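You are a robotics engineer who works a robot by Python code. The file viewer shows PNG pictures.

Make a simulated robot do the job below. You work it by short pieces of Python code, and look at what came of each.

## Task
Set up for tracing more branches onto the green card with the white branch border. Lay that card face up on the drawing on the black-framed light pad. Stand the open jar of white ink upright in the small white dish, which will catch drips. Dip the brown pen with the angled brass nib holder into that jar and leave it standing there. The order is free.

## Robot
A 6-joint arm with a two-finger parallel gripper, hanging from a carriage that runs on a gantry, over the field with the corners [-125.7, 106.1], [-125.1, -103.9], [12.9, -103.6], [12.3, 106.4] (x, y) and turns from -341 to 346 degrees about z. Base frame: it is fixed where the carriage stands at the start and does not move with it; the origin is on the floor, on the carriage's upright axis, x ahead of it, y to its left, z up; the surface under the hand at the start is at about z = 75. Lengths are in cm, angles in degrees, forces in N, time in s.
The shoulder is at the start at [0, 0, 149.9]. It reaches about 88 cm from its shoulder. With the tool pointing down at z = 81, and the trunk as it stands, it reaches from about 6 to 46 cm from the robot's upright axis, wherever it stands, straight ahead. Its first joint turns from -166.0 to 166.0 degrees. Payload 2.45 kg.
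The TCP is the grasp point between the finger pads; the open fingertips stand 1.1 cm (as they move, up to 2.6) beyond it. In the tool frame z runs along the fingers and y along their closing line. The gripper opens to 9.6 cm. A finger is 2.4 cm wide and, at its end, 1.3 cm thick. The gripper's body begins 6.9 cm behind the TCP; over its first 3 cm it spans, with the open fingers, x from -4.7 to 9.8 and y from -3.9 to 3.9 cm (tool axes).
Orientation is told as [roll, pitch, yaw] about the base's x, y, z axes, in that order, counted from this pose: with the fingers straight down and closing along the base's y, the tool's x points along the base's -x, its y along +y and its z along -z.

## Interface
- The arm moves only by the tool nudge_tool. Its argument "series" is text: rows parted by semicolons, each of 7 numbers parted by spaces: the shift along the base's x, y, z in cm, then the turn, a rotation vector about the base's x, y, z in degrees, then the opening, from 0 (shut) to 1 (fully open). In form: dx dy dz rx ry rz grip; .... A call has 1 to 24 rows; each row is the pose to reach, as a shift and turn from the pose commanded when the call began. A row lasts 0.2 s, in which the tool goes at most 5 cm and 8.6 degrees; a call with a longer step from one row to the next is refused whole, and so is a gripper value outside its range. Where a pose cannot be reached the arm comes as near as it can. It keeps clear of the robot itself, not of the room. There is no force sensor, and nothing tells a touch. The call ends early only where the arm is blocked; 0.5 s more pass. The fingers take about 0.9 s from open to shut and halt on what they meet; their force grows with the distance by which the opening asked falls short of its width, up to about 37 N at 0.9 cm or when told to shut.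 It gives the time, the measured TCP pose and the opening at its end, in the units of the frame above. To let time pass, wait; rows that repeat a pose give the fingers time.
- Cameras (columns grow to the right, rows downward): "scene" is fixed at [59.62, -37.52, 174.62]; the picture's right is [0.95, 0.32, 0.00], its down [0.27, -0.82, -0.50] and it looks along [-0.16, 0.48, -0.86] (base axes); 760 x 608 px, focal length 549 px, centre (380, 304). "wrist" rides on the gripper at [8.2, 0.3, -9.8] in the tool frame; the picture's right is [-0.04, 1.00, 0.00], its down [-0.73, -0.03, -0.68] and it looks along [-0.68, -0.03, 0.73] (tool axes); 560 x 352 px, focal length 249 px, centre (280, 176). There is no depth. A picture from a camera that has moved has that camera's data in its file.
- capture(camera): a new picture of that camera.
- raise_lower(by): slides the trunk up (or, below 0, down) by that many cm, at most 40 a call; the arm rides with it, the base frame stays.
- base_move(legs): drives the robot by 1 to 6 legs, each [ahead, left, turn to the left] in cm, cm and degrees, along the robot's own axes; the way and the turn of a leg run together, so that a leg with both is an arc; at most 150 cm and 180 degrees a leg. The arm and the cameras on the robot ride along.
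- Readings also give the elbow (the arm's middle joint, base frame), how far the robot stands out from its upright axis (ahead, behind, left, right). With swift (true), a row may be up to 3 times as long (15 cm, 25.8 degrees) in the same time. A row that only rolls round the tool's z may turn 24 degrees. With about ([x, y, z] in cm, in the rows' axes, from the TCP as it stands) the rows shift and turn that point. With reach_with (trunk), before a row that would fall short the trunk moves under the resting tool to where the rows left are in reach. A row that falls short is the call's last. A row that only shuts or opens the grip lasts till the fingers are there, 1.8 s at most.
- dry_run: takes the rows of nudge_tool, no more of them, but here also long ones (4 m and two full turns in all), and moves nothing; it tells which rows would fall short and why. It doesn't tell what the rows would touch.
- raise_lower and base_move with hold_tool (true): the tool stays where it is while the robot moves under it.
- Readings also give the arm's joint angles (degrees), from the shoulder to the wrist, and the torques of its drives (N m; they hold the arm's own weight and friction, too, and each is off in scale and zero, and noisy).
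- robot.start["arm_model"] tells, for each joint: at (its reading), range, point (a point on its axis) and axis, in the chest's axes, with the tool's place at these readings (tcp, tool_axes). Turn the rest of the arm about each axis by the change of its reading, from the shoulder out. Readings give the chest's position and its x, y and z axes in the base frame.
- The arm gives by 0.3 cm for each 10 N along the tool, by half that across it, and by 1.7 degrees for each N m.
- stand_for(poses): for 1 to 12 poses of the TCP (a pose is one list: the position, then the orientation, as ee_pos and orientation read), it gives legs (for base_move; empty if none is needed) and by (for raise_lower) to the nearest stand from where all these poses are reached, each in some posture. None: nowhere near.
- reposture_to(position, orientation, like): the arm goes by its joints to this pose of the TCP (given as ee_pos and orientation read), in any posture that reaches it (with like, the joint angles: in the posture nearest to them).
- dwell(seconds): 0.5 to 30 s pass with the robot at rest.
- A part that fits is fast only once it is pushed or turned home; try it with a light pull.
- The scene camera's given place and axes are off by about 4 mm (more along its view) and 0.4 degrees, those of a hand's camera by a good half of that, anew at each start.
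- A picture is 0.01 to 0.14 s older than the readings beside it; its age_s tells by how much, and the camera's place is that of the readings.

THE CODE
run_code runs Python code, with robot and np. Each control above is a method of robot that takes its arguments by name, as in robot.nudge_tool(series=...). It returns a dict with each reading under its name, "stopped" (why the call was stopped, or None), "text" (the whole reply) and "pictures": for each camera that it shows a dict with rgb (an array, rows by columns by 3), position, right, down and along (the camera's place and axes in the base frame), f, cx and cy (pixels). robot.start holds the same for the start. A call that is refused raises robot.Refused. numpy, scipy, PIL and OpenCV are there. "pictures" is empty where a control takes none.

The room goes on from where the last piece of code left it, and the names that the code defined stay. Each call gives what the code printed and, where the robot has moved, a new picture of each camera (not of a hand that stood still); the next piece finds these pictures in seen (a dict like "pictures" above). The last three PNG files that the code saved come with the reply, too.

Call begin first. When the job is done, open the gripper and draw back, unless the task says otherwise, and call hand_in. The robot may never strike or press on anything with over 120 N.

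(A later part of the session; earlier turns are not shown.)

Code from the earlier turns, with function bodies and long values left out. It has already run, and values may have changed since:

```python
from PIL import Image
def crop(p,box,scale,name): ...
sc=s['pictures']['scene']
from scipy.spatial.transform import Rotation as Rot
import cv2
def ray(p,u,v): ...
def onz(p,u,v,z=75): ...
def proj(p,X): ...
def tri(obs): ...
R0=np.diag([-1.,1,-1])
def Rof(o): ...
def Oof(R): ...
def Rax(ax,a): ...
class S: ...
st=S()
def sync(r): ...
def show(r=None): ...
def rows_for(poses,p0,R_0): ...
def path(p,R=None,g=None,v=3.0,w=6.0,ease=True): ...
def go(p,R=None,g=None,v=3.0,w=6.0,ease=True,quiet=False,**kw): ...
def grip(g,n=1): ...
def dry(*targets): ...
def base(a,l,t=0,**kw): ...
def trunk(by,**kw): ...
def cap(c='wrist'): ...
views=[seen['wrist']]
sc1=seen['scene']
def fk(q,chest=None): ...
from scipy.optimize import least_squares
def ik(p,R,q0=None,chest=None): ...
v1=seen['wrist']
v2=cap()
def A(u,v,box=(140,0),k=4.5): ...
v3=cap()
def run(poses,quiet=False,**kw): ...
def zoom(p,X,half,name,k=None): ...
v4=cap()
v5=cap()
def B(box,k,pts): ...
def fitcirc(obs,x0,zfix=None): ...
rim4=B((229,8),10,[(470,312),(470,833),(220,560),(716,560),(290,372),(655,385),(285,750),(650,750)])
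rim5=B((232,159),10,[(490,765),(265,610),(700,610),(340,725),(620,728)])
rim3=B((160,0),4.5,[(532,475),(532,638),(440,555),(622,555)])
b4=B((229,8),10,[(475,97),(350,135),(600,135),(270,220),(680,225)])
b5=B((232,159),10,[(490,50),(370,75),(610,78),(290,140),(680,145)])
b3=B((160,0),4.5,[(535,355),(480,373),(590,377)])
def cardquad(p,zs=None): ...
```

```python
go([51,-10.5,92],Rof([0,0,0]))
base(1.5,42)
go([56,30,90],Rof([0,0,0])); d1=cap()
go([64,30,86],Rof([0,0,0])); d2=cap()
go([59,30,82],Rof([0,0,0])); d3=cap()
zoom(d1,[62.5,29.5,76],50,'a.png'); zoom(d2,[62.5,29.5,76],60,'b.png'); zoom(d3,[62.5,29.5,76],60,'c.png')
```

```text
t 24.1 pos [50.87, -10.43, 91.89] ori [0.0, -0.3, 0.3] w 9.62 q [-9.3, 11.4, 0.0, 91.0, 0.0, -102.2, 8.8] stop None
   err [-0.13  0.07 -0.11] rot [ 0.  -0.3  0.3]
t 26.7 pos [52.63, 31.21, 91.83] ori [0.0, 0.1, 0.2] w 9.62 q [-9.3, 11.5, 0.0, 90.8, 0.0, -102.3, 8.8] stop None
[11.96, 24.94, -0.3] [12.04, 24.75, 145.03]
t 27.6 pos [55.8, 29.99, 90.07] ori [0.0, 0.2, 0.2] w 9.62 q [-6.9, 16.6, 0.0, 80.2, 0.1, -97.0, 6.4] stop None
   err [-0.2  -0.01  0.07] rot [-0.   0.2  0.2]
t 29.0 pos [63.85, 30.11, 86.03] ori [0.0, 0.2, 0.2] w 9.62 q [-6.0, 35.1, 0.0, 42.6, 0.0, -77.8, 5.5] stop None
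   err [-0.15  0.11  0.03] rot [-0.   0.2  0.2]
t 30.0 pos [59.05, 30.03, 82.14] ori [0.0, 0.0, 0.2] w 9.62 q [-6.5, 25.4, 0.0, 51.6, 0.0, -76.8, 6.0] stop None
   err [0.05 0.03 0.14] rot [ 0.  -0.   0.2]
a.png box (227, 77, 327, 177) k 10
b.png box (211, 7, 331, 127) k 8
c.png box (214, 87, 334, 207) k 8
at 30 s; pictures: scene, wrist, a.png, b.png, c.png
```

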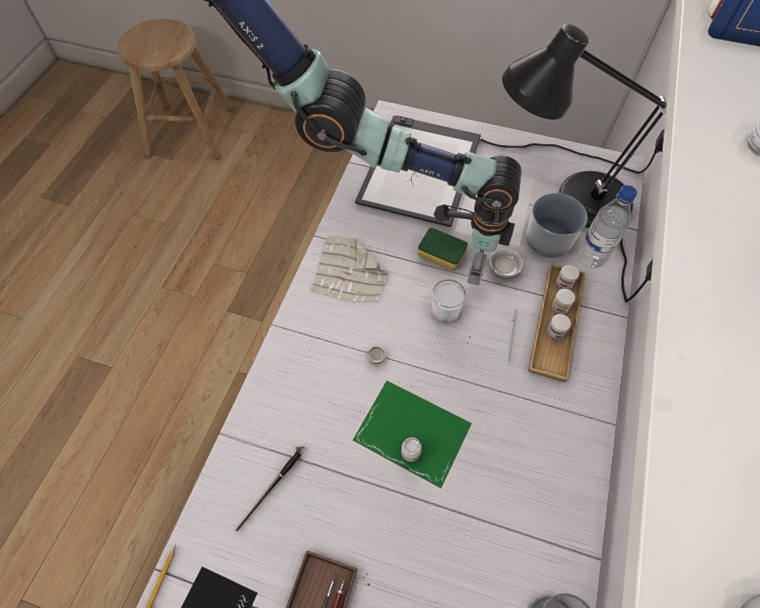

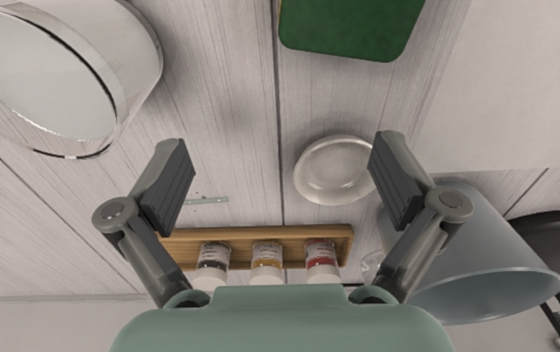

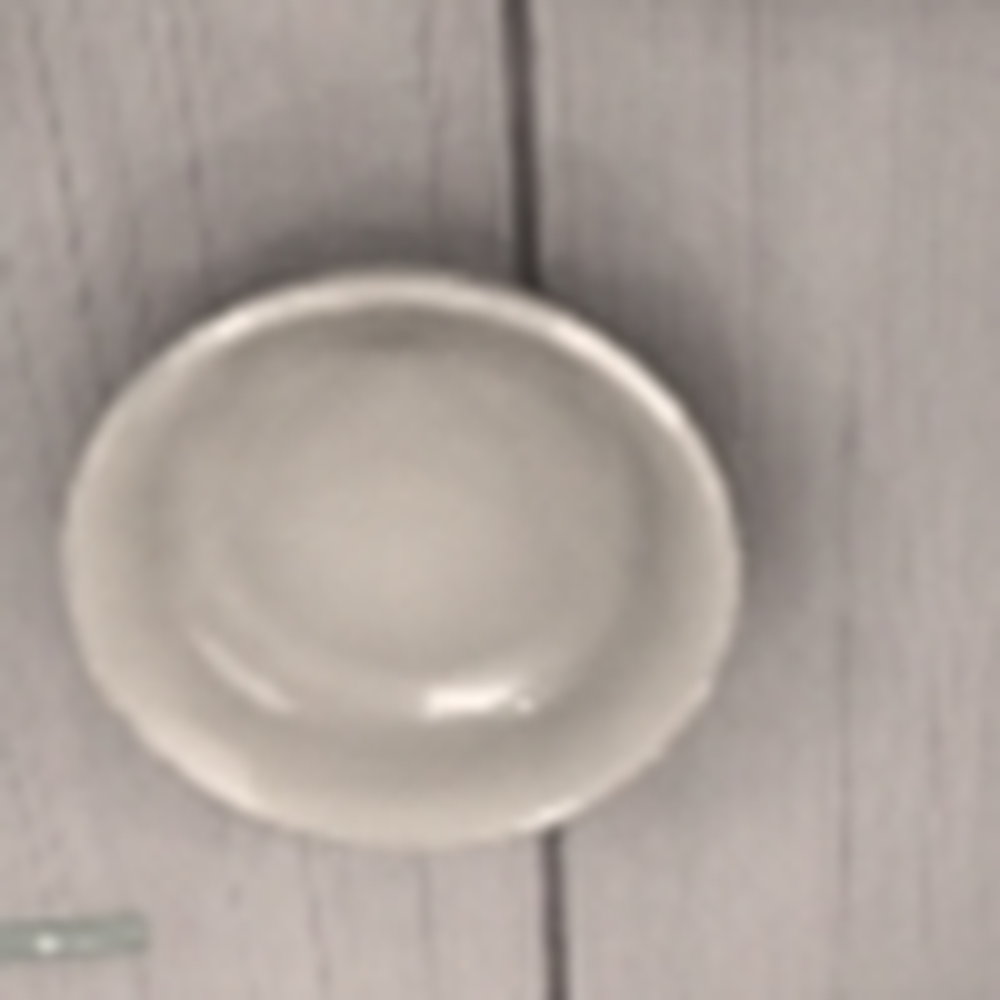

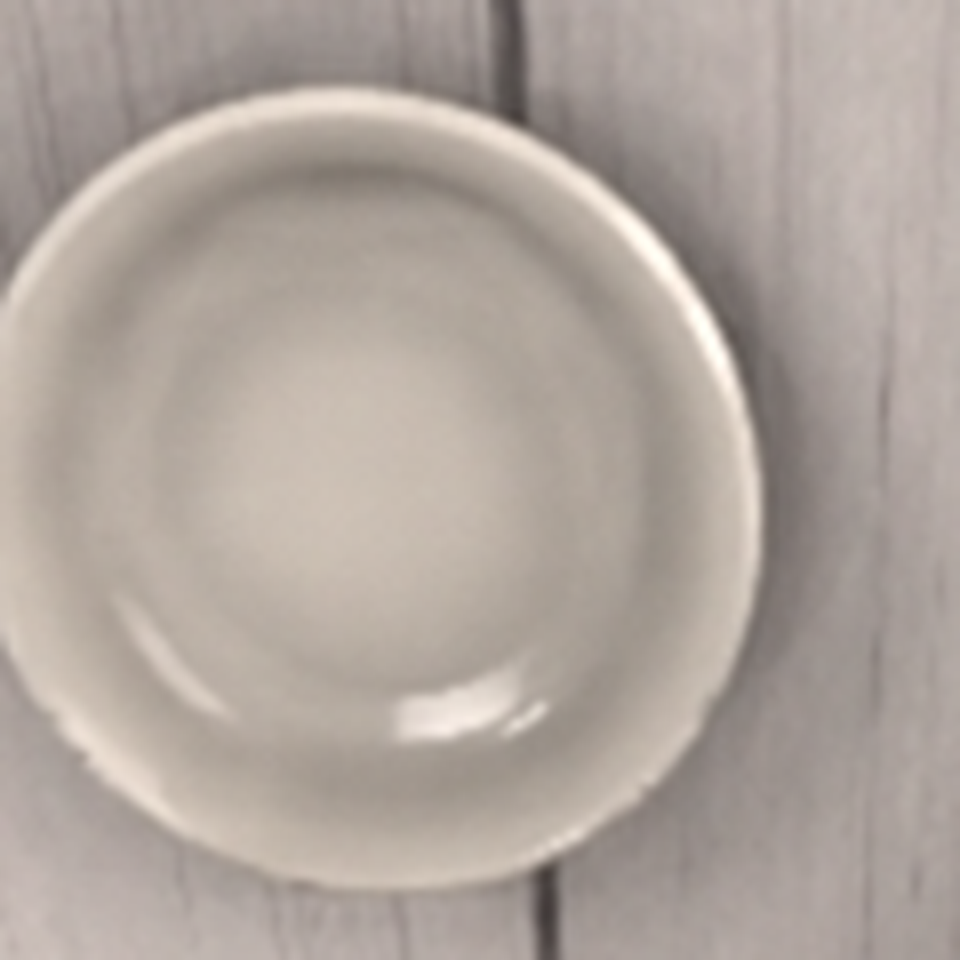

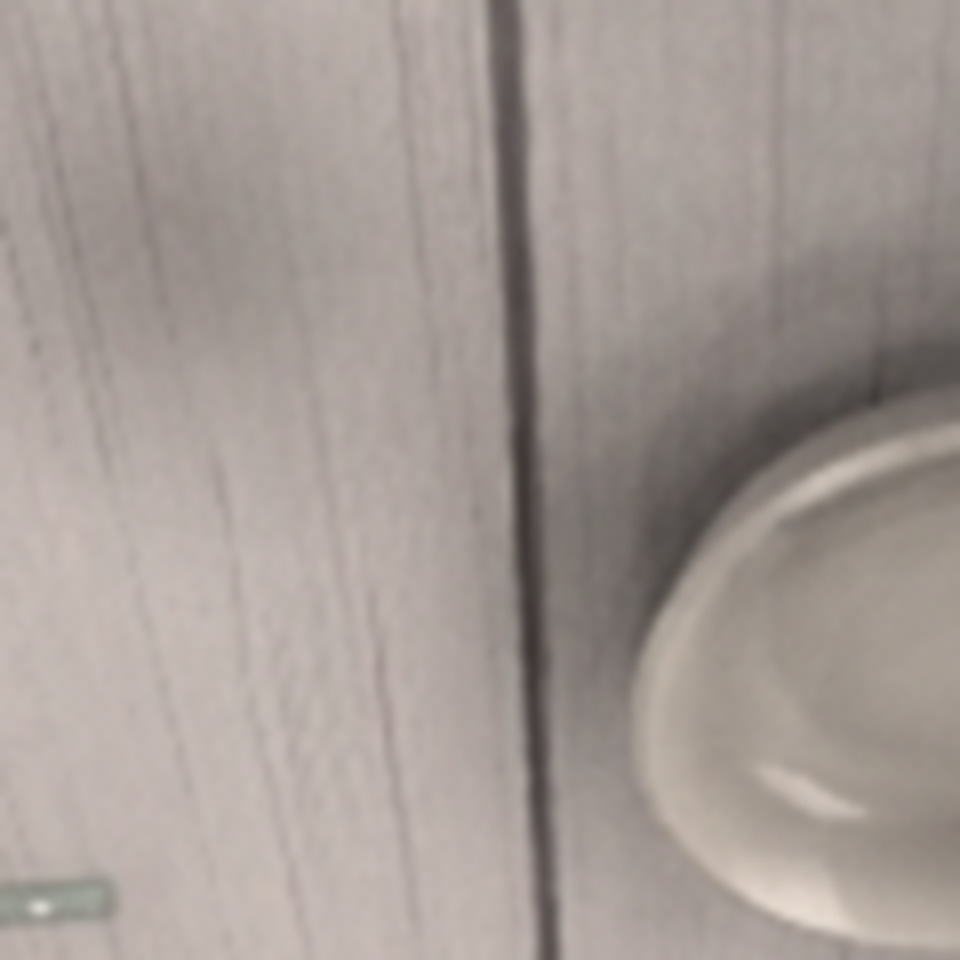

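```python
print(st.r['text'])
sA=seen['scene']
go([59,30,90],Rof([0,0,0]))
robot.dwell(seconds=2)
d4=cap(); sB=cap('scene')
im=np.hstack([sc1['rgb'][190:390,400:640],sB['rgb'][190:390,400:640]])
crop(im,(0,0,480,200),3,'a.png')
zoom(d4,[64.7,35,76],50,'b.png')
r1=B((227,77),10,[(400,268),(420,850),(60,550),(742,570),(180,340),(640,365),(200,780),(620,780)])
r2=B((211,7),8,[(345,85),(400,890),(763,510),(100,172),(620,192),(170,825),(640,800)])
print(fitcirc([(d1,r1),(d2,r2)],[62.5,28.5,3.7,77]))
```

```text
t: 30.0
ee_pos: [59.05, 30.03, 82.14]
orientation: [0.0, 0.0, 0.2]
grip_width: 9.62
joint angles: [-6.5, 25.4, 0.0, 51.6, 0.0, -76.8, 6.0]
joint torques: [0.34, 15.6, -0.02, 4.42, -0.07, -0.05, -0.13]
elbow: [30.17, 26.96, 114.85]
joints allow a turn about the tool's z of: [160.0, -170.0]
trunk travel left (down, up): [-40.5, 19.7]
robot x, y, heading: [11.96, 24.99, -0.3]
stands out: [51.7, 9.4, 13.0, 9.4]
chest position: [11.97, 24.91, 145.26]
chest axes: [[1.0, -0.0044, 0.0001], [0.0044, 1.0, 0.0], [-0.0001, 0.0, 1.0]]
t 31.1 pos [58.99, 30.06, 90.03] ori [0.0, 0.0, 0.2] w 9.62 q [-6.6, 21.9, 0.0, 72.1, 0.0, -93.9, 6.1] stop None
   err [-0.01  0.06  0.03] rot [ 0.  -0.   0.2]
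b.png box (277, 71, 377, 171) k 10
(array([62.4 , 28.54,  3.54, 77.8 ]), np.float64(0.06385770437280724))
at 33 s; pictures: scene, wrist, a.png, b.png
```

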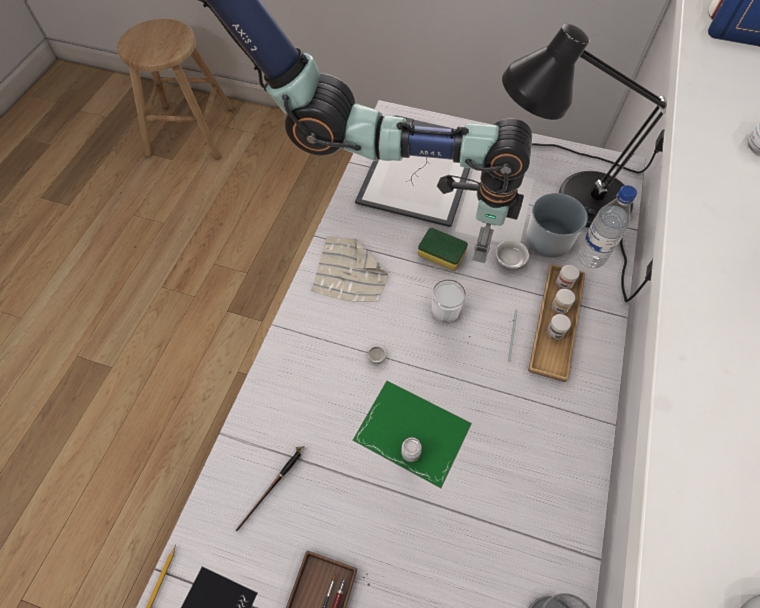

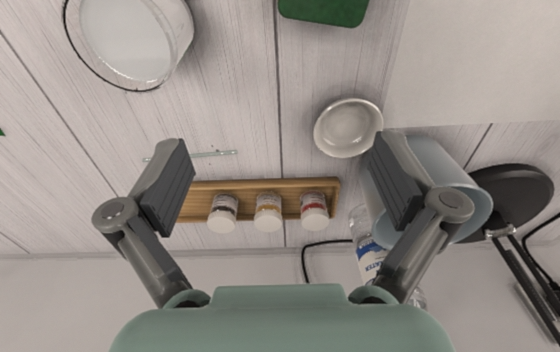

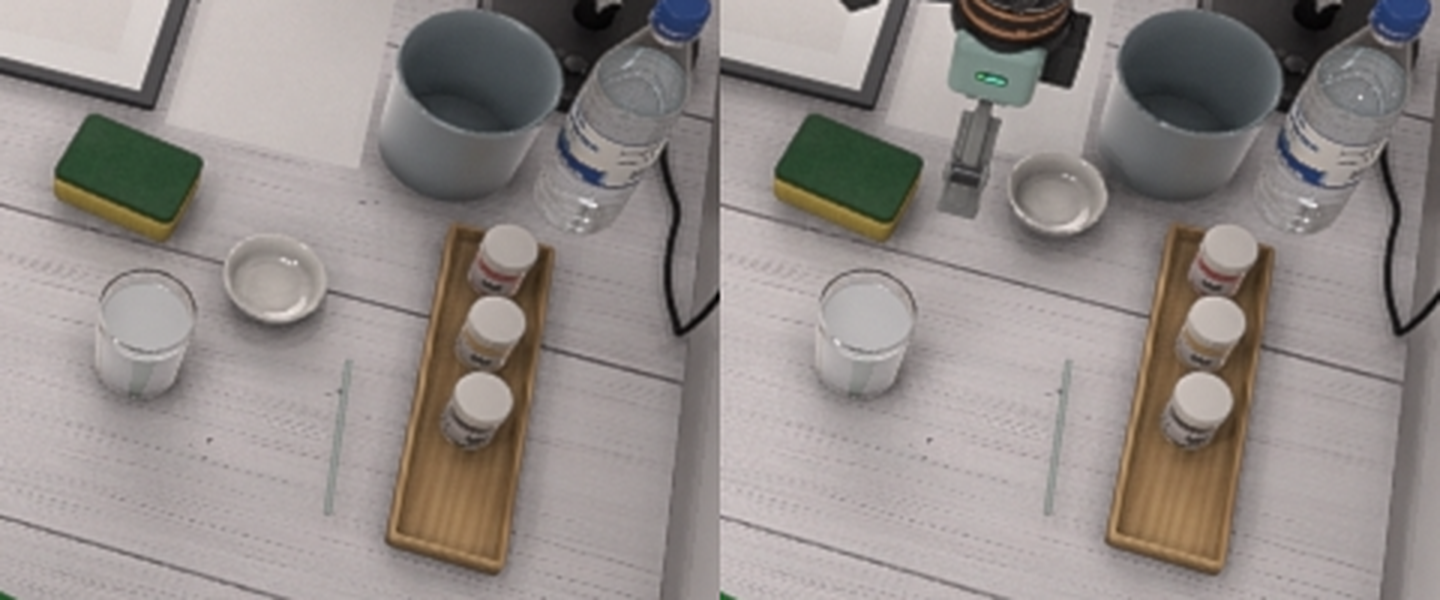

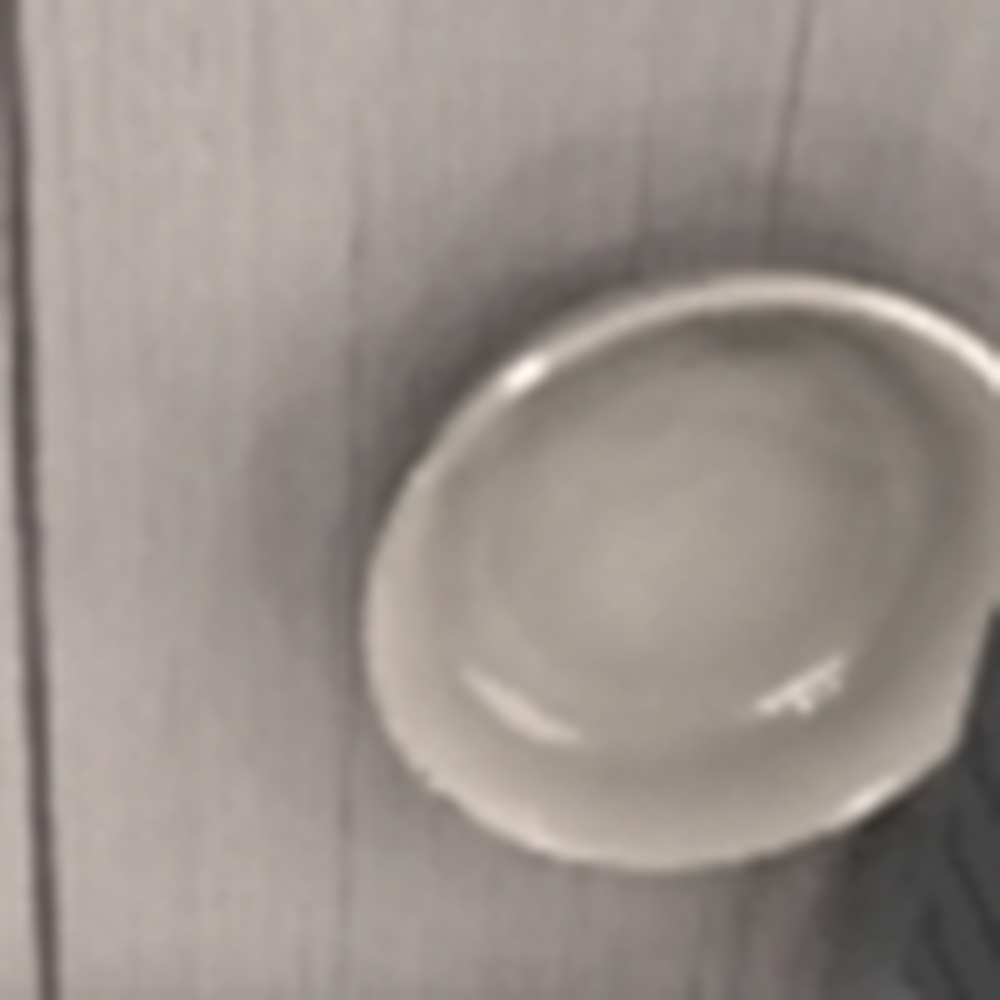

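```python
r4=B((277,71),10,[(770,268),(660,872),(362,620),(520,345),(950,325),(480,820),(880,808)])
print(fitcirc([(d4,r4)],[65,37,3.5],77.8))
robot.dwell(seconds=3)
d5=cap(); sC=cap('scene')
print(np.abs(d5['rgb'][80:170,300:390].astype(float)-d4['rgb'][80:170,300:390]).mean())
crop(sC,(440,0,680,280),4,'a.png')
go([50,33,93],Rof([0,0,30]))
d6=cap()
crop(d6,(0,0,560,352),2.2,'b.png')
```

```text
(array([64.82, 36.93,  3.56]), np.float64(0.08413462745855593))
2.7686831275720163
t 38.0 pos [49.91, 33.16, 93.14] ori [-0.1, -0.3, 30.2] w 9.62 q [-12.5, 7.8, 0.0, 97.9, 0.0, -105.3, -17.9] stop None
   err [-0.09  0.16  0.14] rot [ 0.06 -0.31  0.2 ]
at 38 s; pictures: scene, wrist, a.png, b.png
```

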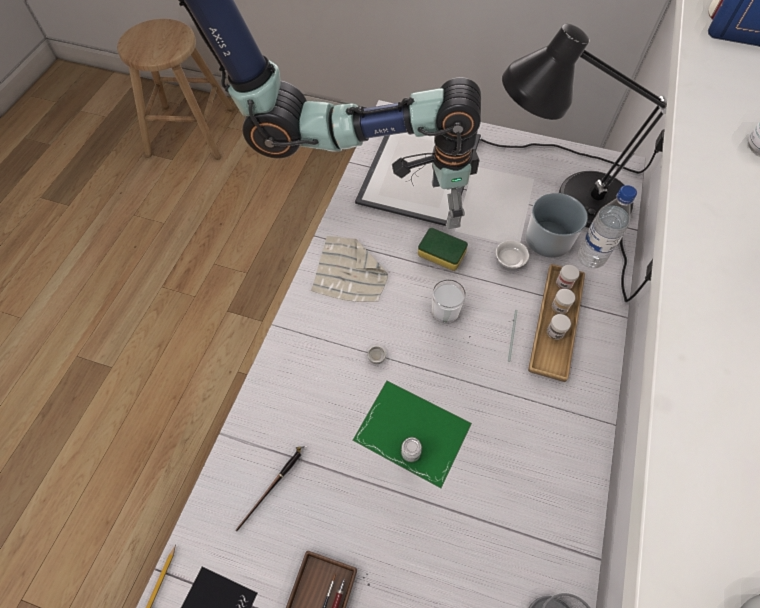

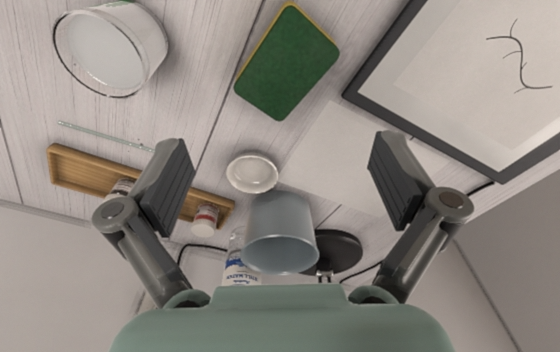

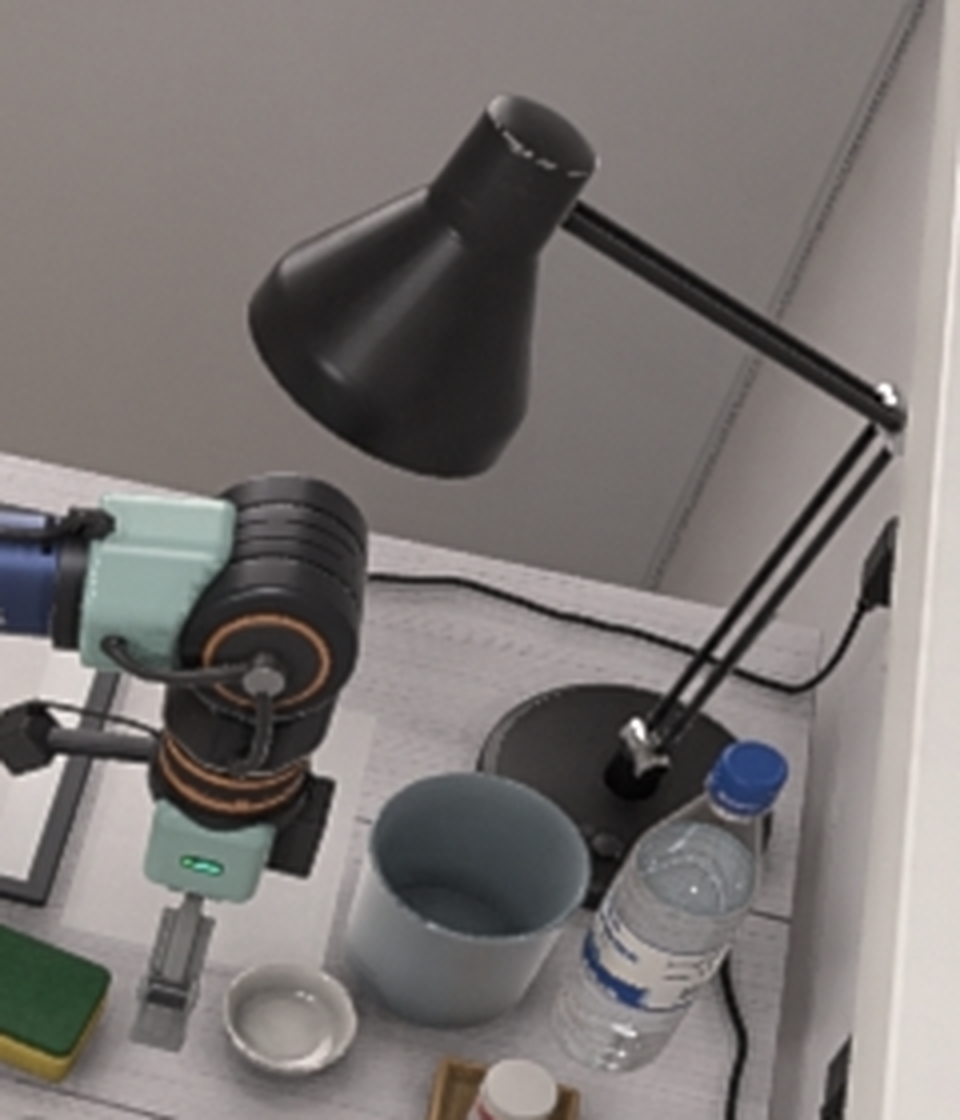

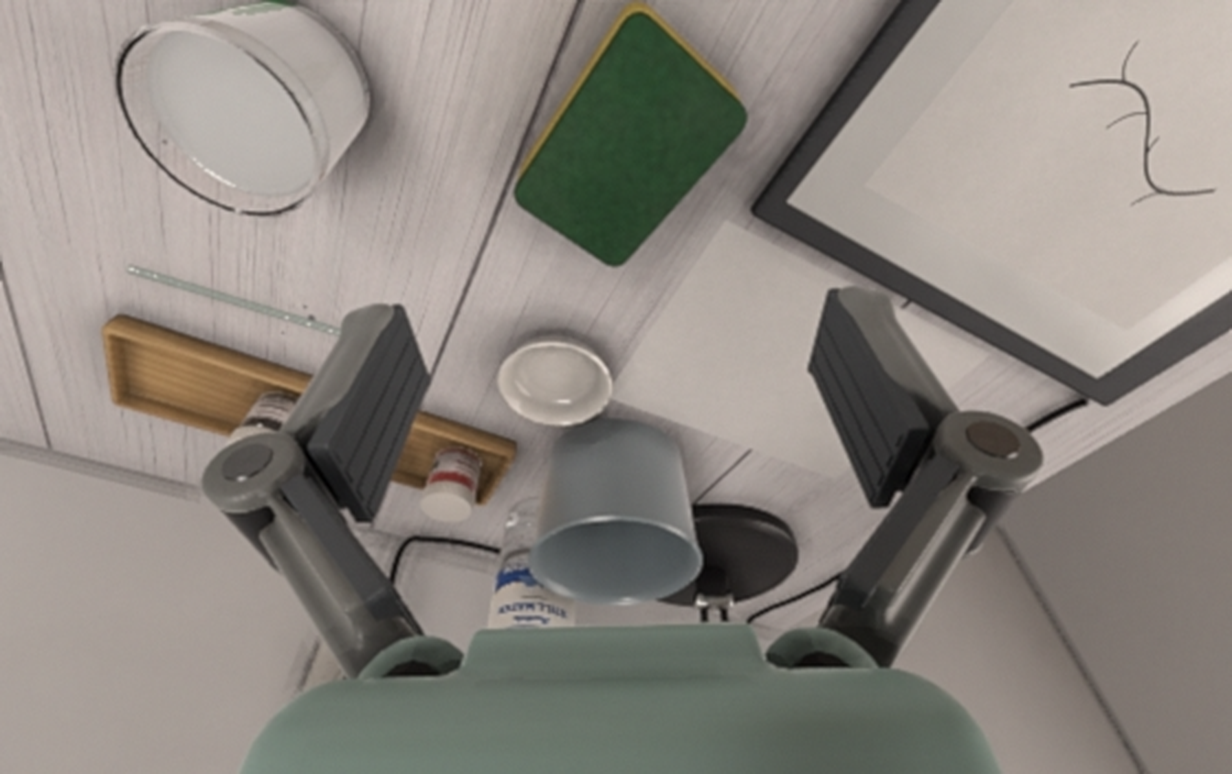

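```python
cupS=B((440,0),4,[(370,848),(590,870),(470,773),(500,937),(410,790),(555,802),(410,912),(565,918)])
cupW=B((0,0),2.2,[(531,560),(702,565),(615,516),(615,603),(560,530),(675,532)])
print('cup',fitcirc([(sC,cupS),(d6,cupW)],[73,45,5.5,85]))
glS=B((330,90),3.3,[(340,672),(447,675),(393,625),(393,720)])
glW=B((0,0),2.2,[(118,75),(175,22),(325,150),(265,215),(160,160),(260,58)])
print('glass',fitcirc([(sc,glS),(d6,glW)],[55,20,3.5,83]))
dW=B((0,0),2.2,[(498,380),(612,382),(555,337),(555,425)])
print('dish',fitcirc([(d6,dW)],[65,37,3.5],77.8))
Rl=Rax('z',20)@Rax('y',-55)@R0
print(Rl[:,2]); print(ik(np.array([50,30,101]),Rl))
dry(([50,30,101],Rl))
go([50,30,101],Rl)
d7=cap()
crop(d7,(0,0,560,352),2.2,'b.png')
```

```text
cup (array([72.11, 44.99,  5.6 , 84.46]), np.float64(0.24384558947301116))
glass (array([54.94, 20.  ,  3.24, 82.34]), np.float64(0.13227686299602448))
dish (array([64.91, 36.74,  3.65]), np.float64(0.10269717284577506))
[ 0.77  0.28 -0.57]
(array([  3.01, -21.32,   0.  , 123.31,  24.04, -51.8 , -29.11]), np.float64(4.6825542725065215e-14))
every row is in reach
t 40.9 pos [49.93, 29.87, 101.25] ori [-0.4, -55.1, 20.2] w 9.62 q [2.4, -21.6, 0.0, 123.8, 23.3, -51.7, -28.5] stop None
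   err [-0.07 -0.13  0.25] rot [-0.18 -0.17 -0.13]
at 41 s; pictures: scene, wrist, b.png
```

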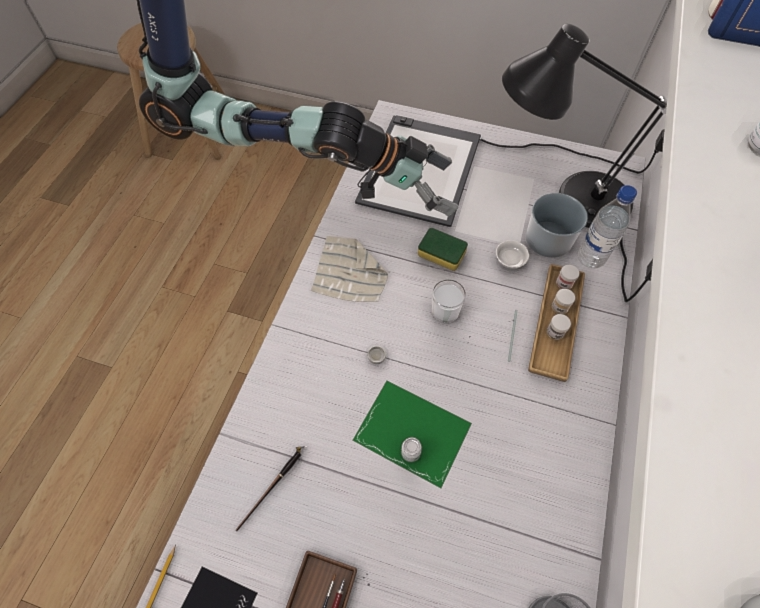

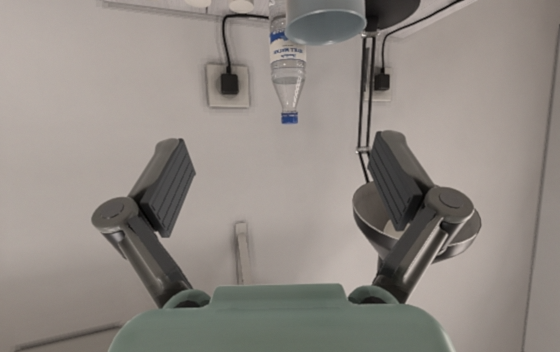

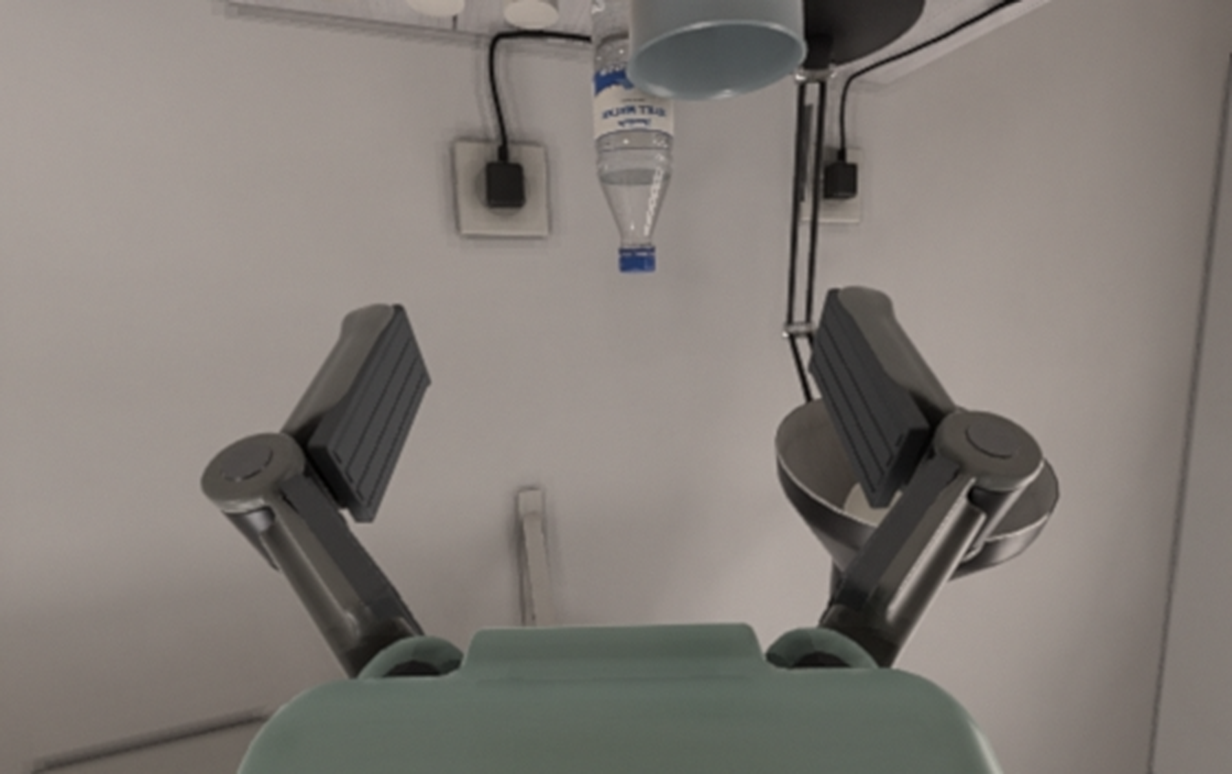

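```python
X,e=tri([(sC,440+385/4,375/4),(d7,910/2.2,470/2.2)]); print('shade centre',X,e)
print('dist',np.linalg.norm(X-sC['position']), 'radius',(155/4)/549*((X-sC['position'])@sC['along']))
print('bottle cap',tri([(sC,440+753/4,765/4),(d7,637/2.2,270/2.2)]))
print('lamp elbow',tri([(sC,440+888/4,415/4),(d7,800/2.2,330/2.2)]))
for pit in (0,-20,-30):
  for yaw in (0,20):
    R=Rax('z',yaw)@Rax('y',pit)@R0
    for cz in (145,138):
        q,e=ik(np.array([64.85,36.85,79]),R,chest=[12,30,cz]); print(pit,yaw,cz,q,round(e,2),fk(q,[12,30,cz])[2][5])
```

```text
shade centre [ 60.11  49.67 108.45] [array([-0.89, -1.74]), array([-2.58, -1.98])]
dist 109.45554626667385 radius 6.968224607388073
bottle cap (array([81.67, 42.99, 96.54]), [array([-0.12,  1.37]), array([1.03, 0.88])])
lamp elbow (array([ 84.1 ,  61.37, 102.4 ]), [array([0.38, 2.24]), array([1.53, 1.22])])
0 0 145 [ -7.39  43.84   0.    12.73   0.   -52.7    7.39] 2.17 [ 62.09  36.49 102.21]
0 0 138 [ -7.39  38.48   0.    36.5    0.   -74.98   7.39] 0.0 [ 64.85  36.85 101.16]
0 20 145 [ -7.39  43.84   0.    12.73   0.   -52.7  -12.61] 2.17 [ 62.09  36.49 102.21]
0 20 138 [ -7.39  38.48   0.    36.5    0.   -74.98 -12.61] 0.0 [ 64.85  36.85 101.16]
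-20 0 145 [ -8.61  26.84   0.    40.15  -4.   -47.26  10.81] 0.0 [57.27 36.85 99.82]
-20 0 138 [ -8.61  20.53   0.    64.42  -3.23 -65.19   9.45] 0.0 [57.27 36.85 99.82]
-20 20 145 [ -5.32  27.27   0.    39.41   6.75 -47.47 -18.4 ] 0.0 [57.73 34.26 99.82]
-20 20 138 [ -5.32  20.81   0.    63.99   5.47 -65.5  -16.1 ] 0.0 [57.73 34.26 99.82]
-30 0 145 [ -9.32  19.98   0.    47.97  -7.47 -38.52  13.94] 0.0 [53.77 36.85 98.19]
-30 0 138 [ -9.32  14.51   0.    70.15  -5.66 -55.12  11.33] 0.0 [53.77 36.85 98.19]
-30 20 145 [ -4.13  20.53   0.    47.11  12.48 -39.26 -23.55] 0.0 [54.44 33.06 98.19]
-30 20 138 [ -4.13  14.93   0.    69.57   9.52 -55.81 -19.21] 0.0 [54.44 33.06 98.19]
at 41 s; pictures: none, as the robot has not moved
```

```python
go([50,25,96],Rof([0,0,0]))
base(0,-45)
go([50,-22,90],Rof([0,0,0]))
fing={}
for g in (0.6,0.45,0.3,0.15,0.0):
    grip(g); p=cap(); fing[g]=(p,st.r['grip_width'],np.array(st.r['ee_pos']),Rof(st.r['orientation']))
ims=[fing[g][0]['rgb'][80:260,170:400] for g in fing]
im=np.vstack([np.hstack(ims[:3]),np.hstack(ims[3:]+[ims[0]*0])])
crop(im,(0,0,690,360),2,'a.png')
```

```text
t 44.2 pos [50.03, 25.06, 96.1] ori [0.2, -0.1, 0.1] w 9.62 q [-0.5, 7.6, 0.0, 103.9, 0.1, -111.4, 0.1] stop None
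   err [0.03 0.06 0.1 ] rot [ 0.2 -0.1  0.1]
t 47.0 pos [49.81, -19.9, 96.06] ori [0.2, -0.1, 0.0] w 9.62 q [-0.6, 7.7, 0.0, 103.7, 0.1, -111.3, 0.2] stop None
[11.57, -19.93, -0.3] [11.66, -20.01, 145.26]
t 48.0 pos [49.95, -22.19, 89.97] ori [0.2, 0.0, 0.0] w 9.62 q [2.7, 6.7, 0.0, 93.5, 0.1, -100.2, -3.1] stop None
   err [-0.05 -0.19 -0.03] rot [ 0.2  0.  -0. ]
t 48.7 pos [49.9, -22.18, 89.97] ori [0.2, 0.0, 0.0] w 5.81 q [2.7, 6.6, 0.0, 93.6, 0.1, -100.2, -3.1] stop None
   err [-0.1  -0.18 -0.03] rot [ 0.2  0.  -0. ]
t 49.3 pos [49.9, -22.18, 89.96] ori [0.2, 0.0, 0.0] w 4.28 q [2.7, 6.6, 0.0, 93.6, 0.1, -100.2, -3.1] stop None
   err [-0.1  -0.18 -0.04] rot [ 0.2  0.  -0. ]
t 49.9 pos [49.9, -22.18, 89.96] ori [0.2, 0.0, 0.0] w 2.88 q [2.7, 6.6, 0.0, 93.6, 0.1, -100.2, -3.1] stop None
   err [-0.1  -0.18 -0.04] rot [ 0.2  0.  -0. ]
t 50.6 pos [49.9, -22.18, 89.96] ori [0.2, 0.0, 0.0] w 1.47 q [2.7, 6.6, 0.0, 93.6, 0.1, -100.2, -3.1] stop None
   err [-0.1  -0.18 -0.04] rot [ 0.2  0.  -0. ]
t 51.1 pos [49.9, -22.18, 89.96] ori [0.2, 0.0, 0.0] w 0.01 q [2.7, 6.6, 0.0, 93.6, 0.1, -100.2, -3.1] stop None
   err [-0.1  -0.18 -0.04] rot [ 0.2  0.  -0. ]
at 51 s; pictures: scene, wrist, a.png
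```

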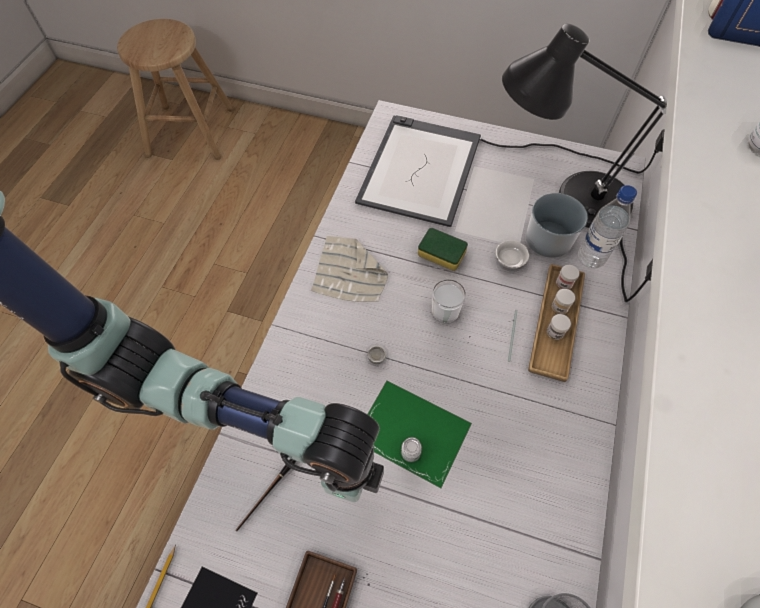

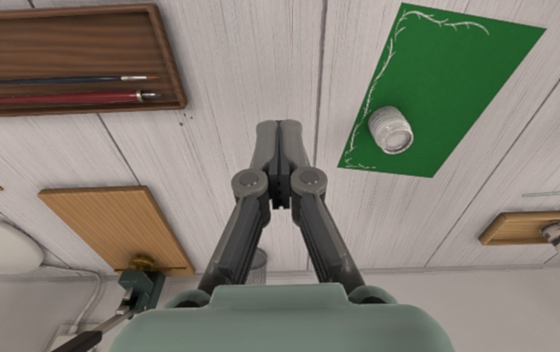

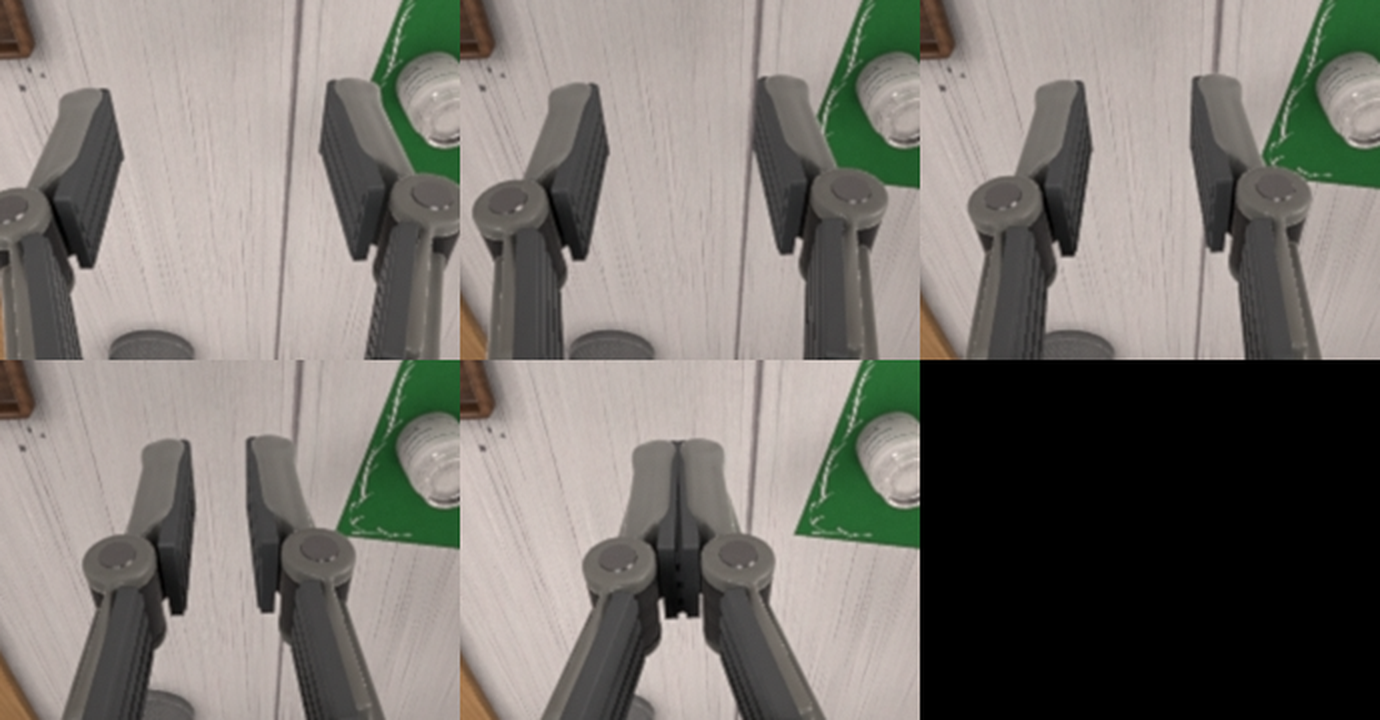

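```python
def toolcam(p,P,R):
    return dict(position=R.T@(p['position']-P),right=R.T@p['right'],down=R.T@p['down'],along=R.T@p['along'],f=p['f'],cx=p['cx'],cy=p['cy'])
tc=toolcam(fing[0.0][0],fing[0.0][2],fing[0.0][3]); print(tc)
def onx(p,u,v,x):
    o,d=ray(p,u,v); return o+d*(x-o[0])/d[0]
def ony(p,u,v,y):
    o,d=ray(p,u,v); return o+d*(y-o[1])/d[1]
data={9.62:[(402/2.2,305/2.2),(829/2.2,290/2.2),(430/2.2,380/2.2),(809/2.2,370/2.2),(372/2.2,520/2.2),(873/2.2,505/2.2)],
5.81:B((170,80),2,[(108,90),(328,81),(124,157),(320,149),(93,268),(354,260)]),
4.28:B((170,80),2,[(597-460,85),(757-460,77),(609-460,152),(753-460,145),(587-460,260),(781-460,253)]),
2.88:B((170,80),2,[(1084-920,82),(1193-920,76),(1093-920,148),(1190-920,143),(1075-920,255),(1211-920,251)]),
1.47:B((170,80),2,[(190,80),(247,77),(195,147),(247,143),(185,254),(260,252)]),
0.0:B((170,80),2,[(678-460,81),(678-460,81)])}
for w,pp in data.items():
    print(w,[onx(tc,*q,x) for q,x in zip(pp,[1.1,1.1,-1.1,-1.1,-1.1,-1.1])])
```

```text
{'position': array([ 8.23,  0.39, -9.9 ]), 'right': array([-0.04,  1.  ,  0.  ]), 'down': array([-0.73, -0.03, -0.68]), 'along': array([-0.68, -0.03,  0.73]), 'f': 248.8, 'cx': 280.0, 'cy': 176.0}
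9.62 [array([ 1.1 , -4.96,  0.89]), array([1.1 , 5.01, 0.9 ]), array([-1.1 , -4.84,  0.68]), array([-1.1 ,  4.92,  0.62]), array([-1.1 , -4.96, -3.57]), array([-1.1 ,  5.13, -3.49])]
5.81 [array([ 1.1 , -3.  ,  2.09]), array([1.1 , 3.05, 2.15]), array([-1.1 , -2.91,  1.88]), array([-1.1 ,  3.01,  1.97]), array([-1.1 , -3.05, -2.37]), array([-1.1 ,  3.19, -2.32])]
4.28 [array([ 1.1 , -2.22,  2.3 ]), array([1.1 , 2.23, 2.43]), array([-1.1 , -2.17,  2.08]), array([-1.1 ,  2.23,  2.2 ]), array([-1.1 , -2.26, -2.14]), array([-1.1 ,  2.45, -2.08])]
2.88 [array([ 1.1 , -1.48,  2.41]), array([1.1 , 1.58, 2.53]), array([-1.1 , -1.44,  2.25]), array([-1.1 ,  1.54,  2.34]), array([-1.1 , -1.59, -2.01]), array([-1.1 ,  1.73, -1.99])]
1.47 [array([ 1.1 , -0.75,  2.47]), array([1.1 , 0.85, 2.52]), array([-1.1 , -0.77,  2.26]), array([-1.1 ,  0.83,  2.38]), array([-1.1 , -0.85, -2.  ]), array([-1.1 ,  0.98, -2.  ])]
0.0 [array([1.1 , 0.04, 2.36]), array([1.1 , 0.04, 2.36])]
at 51 s; pictures: none, as the robot has not moved
```

```python
go([50,-22,79],Rof([0,0,0]))
for z in [78.4,78.1,77.9,77.7,77.55,77.4,77.25,77.1]:
    r=go([50,-22,z],ease=False,quiet=True)
    print(z,r['ee_pos'],r['orientation'],r['joint torques'],r['grip_width'])
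    if r['ee_pos'][2]-z>0.3: break
go([50,-22,82])
```

```text
t 52.5 pos [50.0, -21.93, 78.94] ori [0.2, 0.0, 0.0] w 0.01 q [2.6, 9.2, 0.0, 69.3, 0.1, -78.6, -3.0] stop None
   err [ 0.    0.07 -0.06] rot [ 0.2  0.  -0. ]
78.4 [49.97, -21.96, 78.42] [0.0, 0.1, 0.0] [0.47, 10.96, -0.04, 5.16, -0.07, 0.03, -0.13] 0.01
78.1 [50.01, -22.05, 78.12] [0.0, 0.0, 0.0] [0.42, 10.76, -0.05, 5.0, -0.07, 0.02, -0.13] 0.01
77.9 [49.81, -21.89, 77.83] [0.0, 0.0, 0.0] [0.41, 11.1, -0.03, 4.76, -0.06, 0.08, -0.12] 0.01
77.7 [49.78, -21.91, 77.65] [0.0, 0.0, 0.0] [0.31, 11.0, 0.0, 4.95, -0.08, 0.0, -0.1] 0.01
77.55 [50.04, -21.95, 77.49] [0.0, 0.0, 0.0] [0.27, 10.94, -0.06, 4.89, -0.06, -0.04, -0.11] 0.01
77.4 [50.0, -21.96, 77.45] [0.1, -0.1, 0.0] [0.95, 9.47, -0.09, 4.37, -0.1, -0.12, -0.16] 0.01
77.25 [50.01, -21.96, 77.45] [0.1, 0.0, 0.0] [0.07, 9.37, -0.02, 3.92, -0.13, 0.28, -0.09] 0.01
77.1 [50.01, -21.96, 77.44] [0.0, 0.0, 0.1] [0.44, 8.49, -0.11, 2.91, -0.09, 0.69, -0.12] 0.01
t 57.2 pos [49.92, -22.11, 82.16] ori [0.0, -0.1, 0.1] w 0.01 q [2.6, 7.5, 0.0, 77.4, 0.1, -84.9, -3.0] stop None
   err [-0.08 -0.11  0.16] rot [ 0.  -0.1  0.1]
at 57 s; pictures: scene, wrist
```

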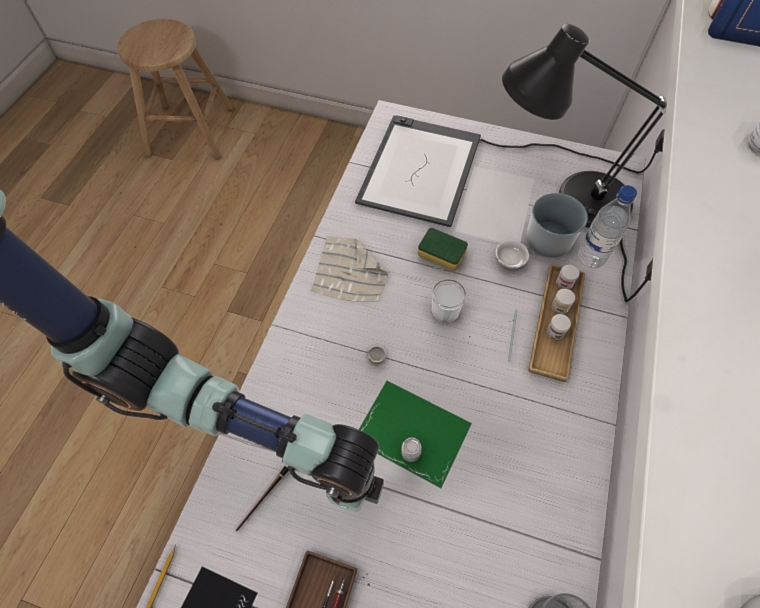

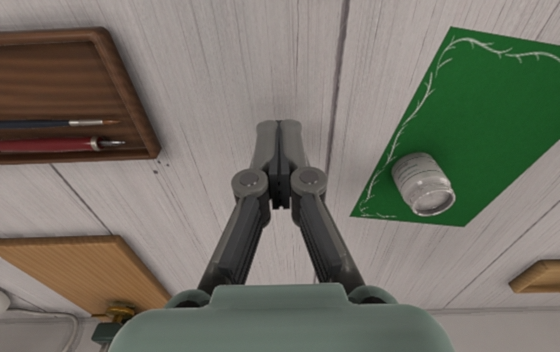

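```python
Rj=Rax('z',45)@Rax('y',-15)@R0
J0=np.array([56.62,-10.63,75.03])
pj=J0+[0,0,3.65]-2.14*Rj[:,2]
print(pj)
go([50,-20,88],g=0.6)
trunk(-5,hold_tool=True)
go(pj+[0,0,6],Rj)
go(pj+[0,0,2.0],v=1.5)
a1=cap()
def ring(p,c,r,img,box,k,col=(255,0,0)):
    for t in np.linspace(0,2*np.pi,40):
        u,v=proj(p,np.array(c)+[r*np.cos(t),r*np.sin(t),0]); cv2.circle(img,(int((u-box[0])*k),int((v-box[1])*k)),2,col,-1)
def overlay(p,X,half,name,rings=(),pts=()):
    box,k=zoom(p,X,half,name); img=np.array(Image.open(name))
    for c,r in rings: ring(p,c,r,img,box,k)
    for q in pts:
        u,v=proj(p,q); cv2.circle(img,(int((u-box[0])*k),int((v-box[1])*k)),4,(0,80,255),-1)
    Image.fromarray(img).save(name); return box,k
overlay(a1,J0+[0,0,3],70,'a.png',[(J0+[0,0,4.03],1.54),(J0,1.73)])
```

```text
[ 56.23 -11.02  80.75]
t 58.2 pos [49.95, -20.14, 88.05] ori [-0.1, 0.1, 0.0] w 5.77 q [-0.5, 6.4, 0.0, 90.1, -0.2, -96.6, 0.1] stop None
   err [-0.05 -0.14  0.05] rot [-0.1  0.1  0. ]
t 59.6 pos [49.96, -20.14, 88.07] ori [0.0, 0.1, 0.0] w 5.77 q [-0.4, 7.1, 0.0, 98.6, -0.1, -105.8, 0.0] stop None
[11.67, -20.15, 140.13]
t 62.2 pos [56.18, -10.93, 86.71] ori [-0.4, -15.0, 45.0] w 5.77 q [-7.8, 10.5, 0.0, 90.2, 8.8, -88.4, -36.9] stop None
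   err [-0.05  0.09 -0.04] rot [-0.27 -0.27 -0.1 ]
t 63.4 pos [56.01, -10.93, 82.65] ori [-0.3, -15.1, 45.1] w 5.77 q [-7.6, 10.5, 0.0, 82.6, 9.1, -81.1, -38.2] stop None
   err [-0.22  0.09 -0.1 ] rot [-0.13 -0.28  0.02]
a.png box (209, 39, 349, 179) k 7
at 63 s; pictures: scene, wrist, a.png
```

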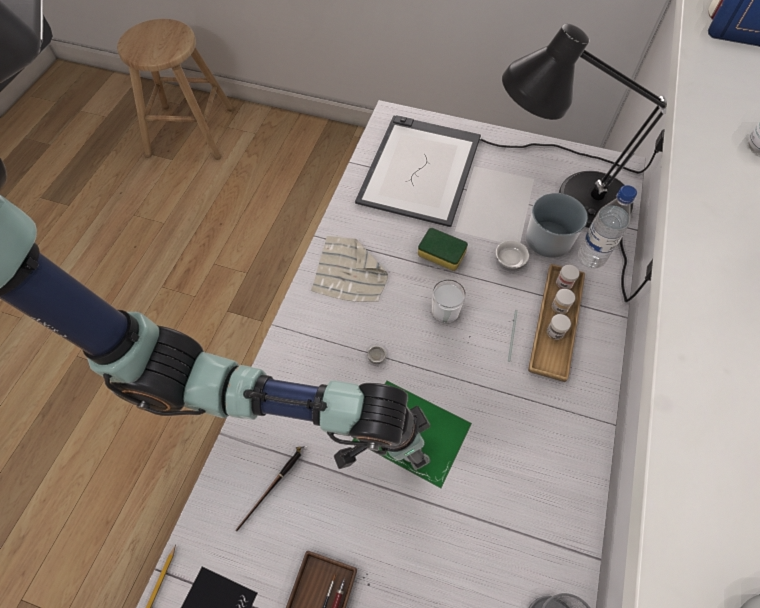

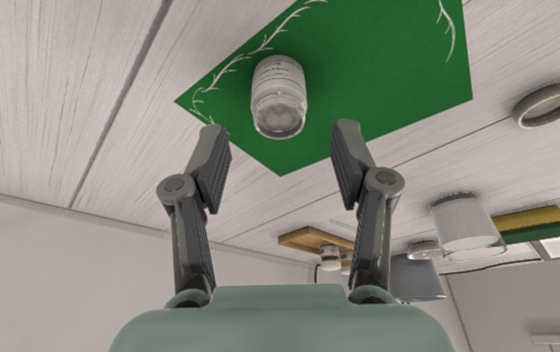

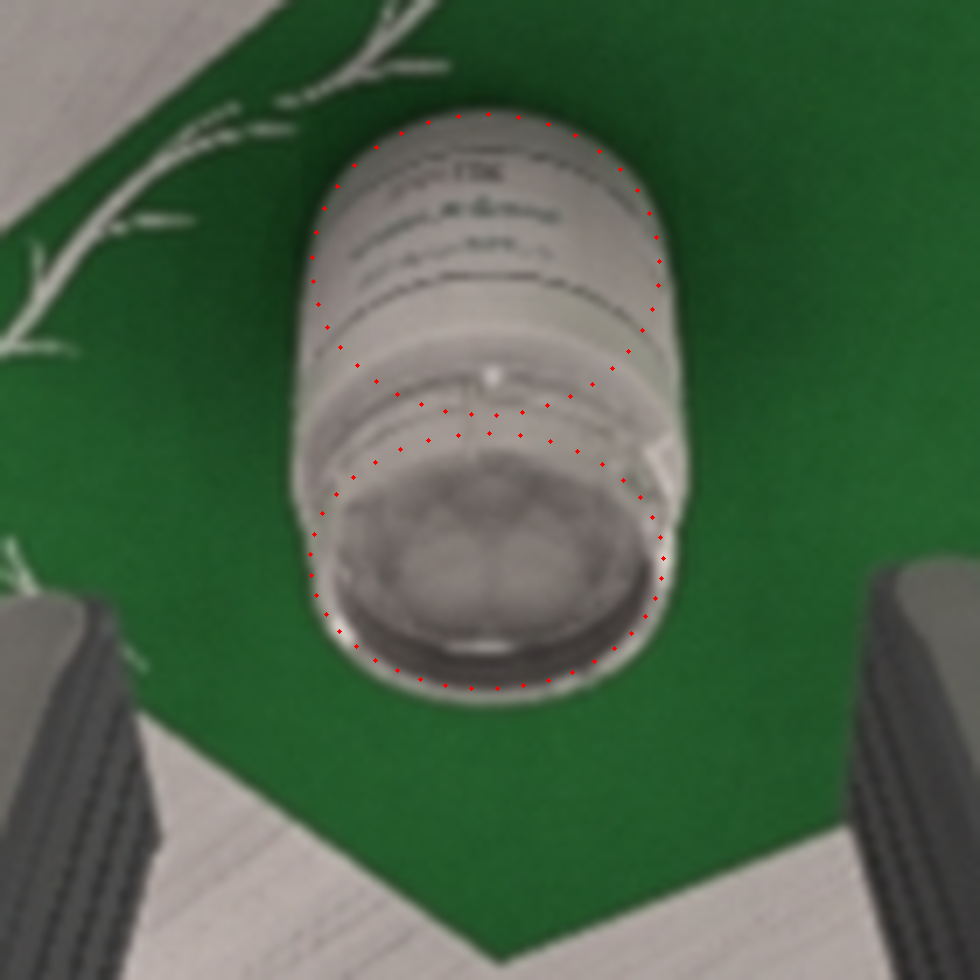

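```python
dirh=np.array([1,1,0])/2**.5
for v,rr in [(330,1.78),(375,1.54),(435,1.54),(108,1.73)]:
    o,d=ray(a1,209+490/7,39+v/7); t=((J0-o)@dirh-rr)/(d@dirh); print(v,(o+d*t)[2]-75.03)
go(pj,v=1.0)
grip(0.45)
run([(st.p,st.R,g) for g in np.linspace(0.41,0.27,5)]+[(st.p,st.R,0.27)]*2)
a2=cap()
overlay(a2,J0+[0,0,3],70,'a.png',[(J0+[0,0,4.1],1.54),(J0,1.73)])
```

```text
330 3.0780202487576247
375 3.3350217356167917
435 4.051925992860234
108 -0.09071042399069995
t 64.4 pos [56.15, -11.0, 80.64] ori [-0.3, -15.2, 44.9] w 5.77 q [-7.6, 10.9, 0.0, 78.2, 9.2, -77.1, -38.8] stop None
   err [-0.08  0.02 -0.11] rot [-0.06 -0.35 -0.18]
t 64.9 pos [56.15, -11.0, 80.64] ori [-0.3, -15.2, 44.9] w 4.3 q [-7.6, 10.9, 0.0, 78.2, 9.2, -77.1, -38.8] stop None
   err [-0.08  0.02 -0.11] rot [-0.06 -0.35 -0.18]
t 66.7 pos [56.04, -10.97, 80.66] ori [-0.3, -15.2, 44.9] w 3.09 q [-7.6, 10.7, 0.0, 78.5, 9.2, -77.1, -38.8] stop None
   err [-0.19  0.05 -0.09] rot [-0.06 -0.35 -0.18]
a.png box (208, 63, 348, 203) k 7
at 67 s; pictures: scene, wrist, a.png
```

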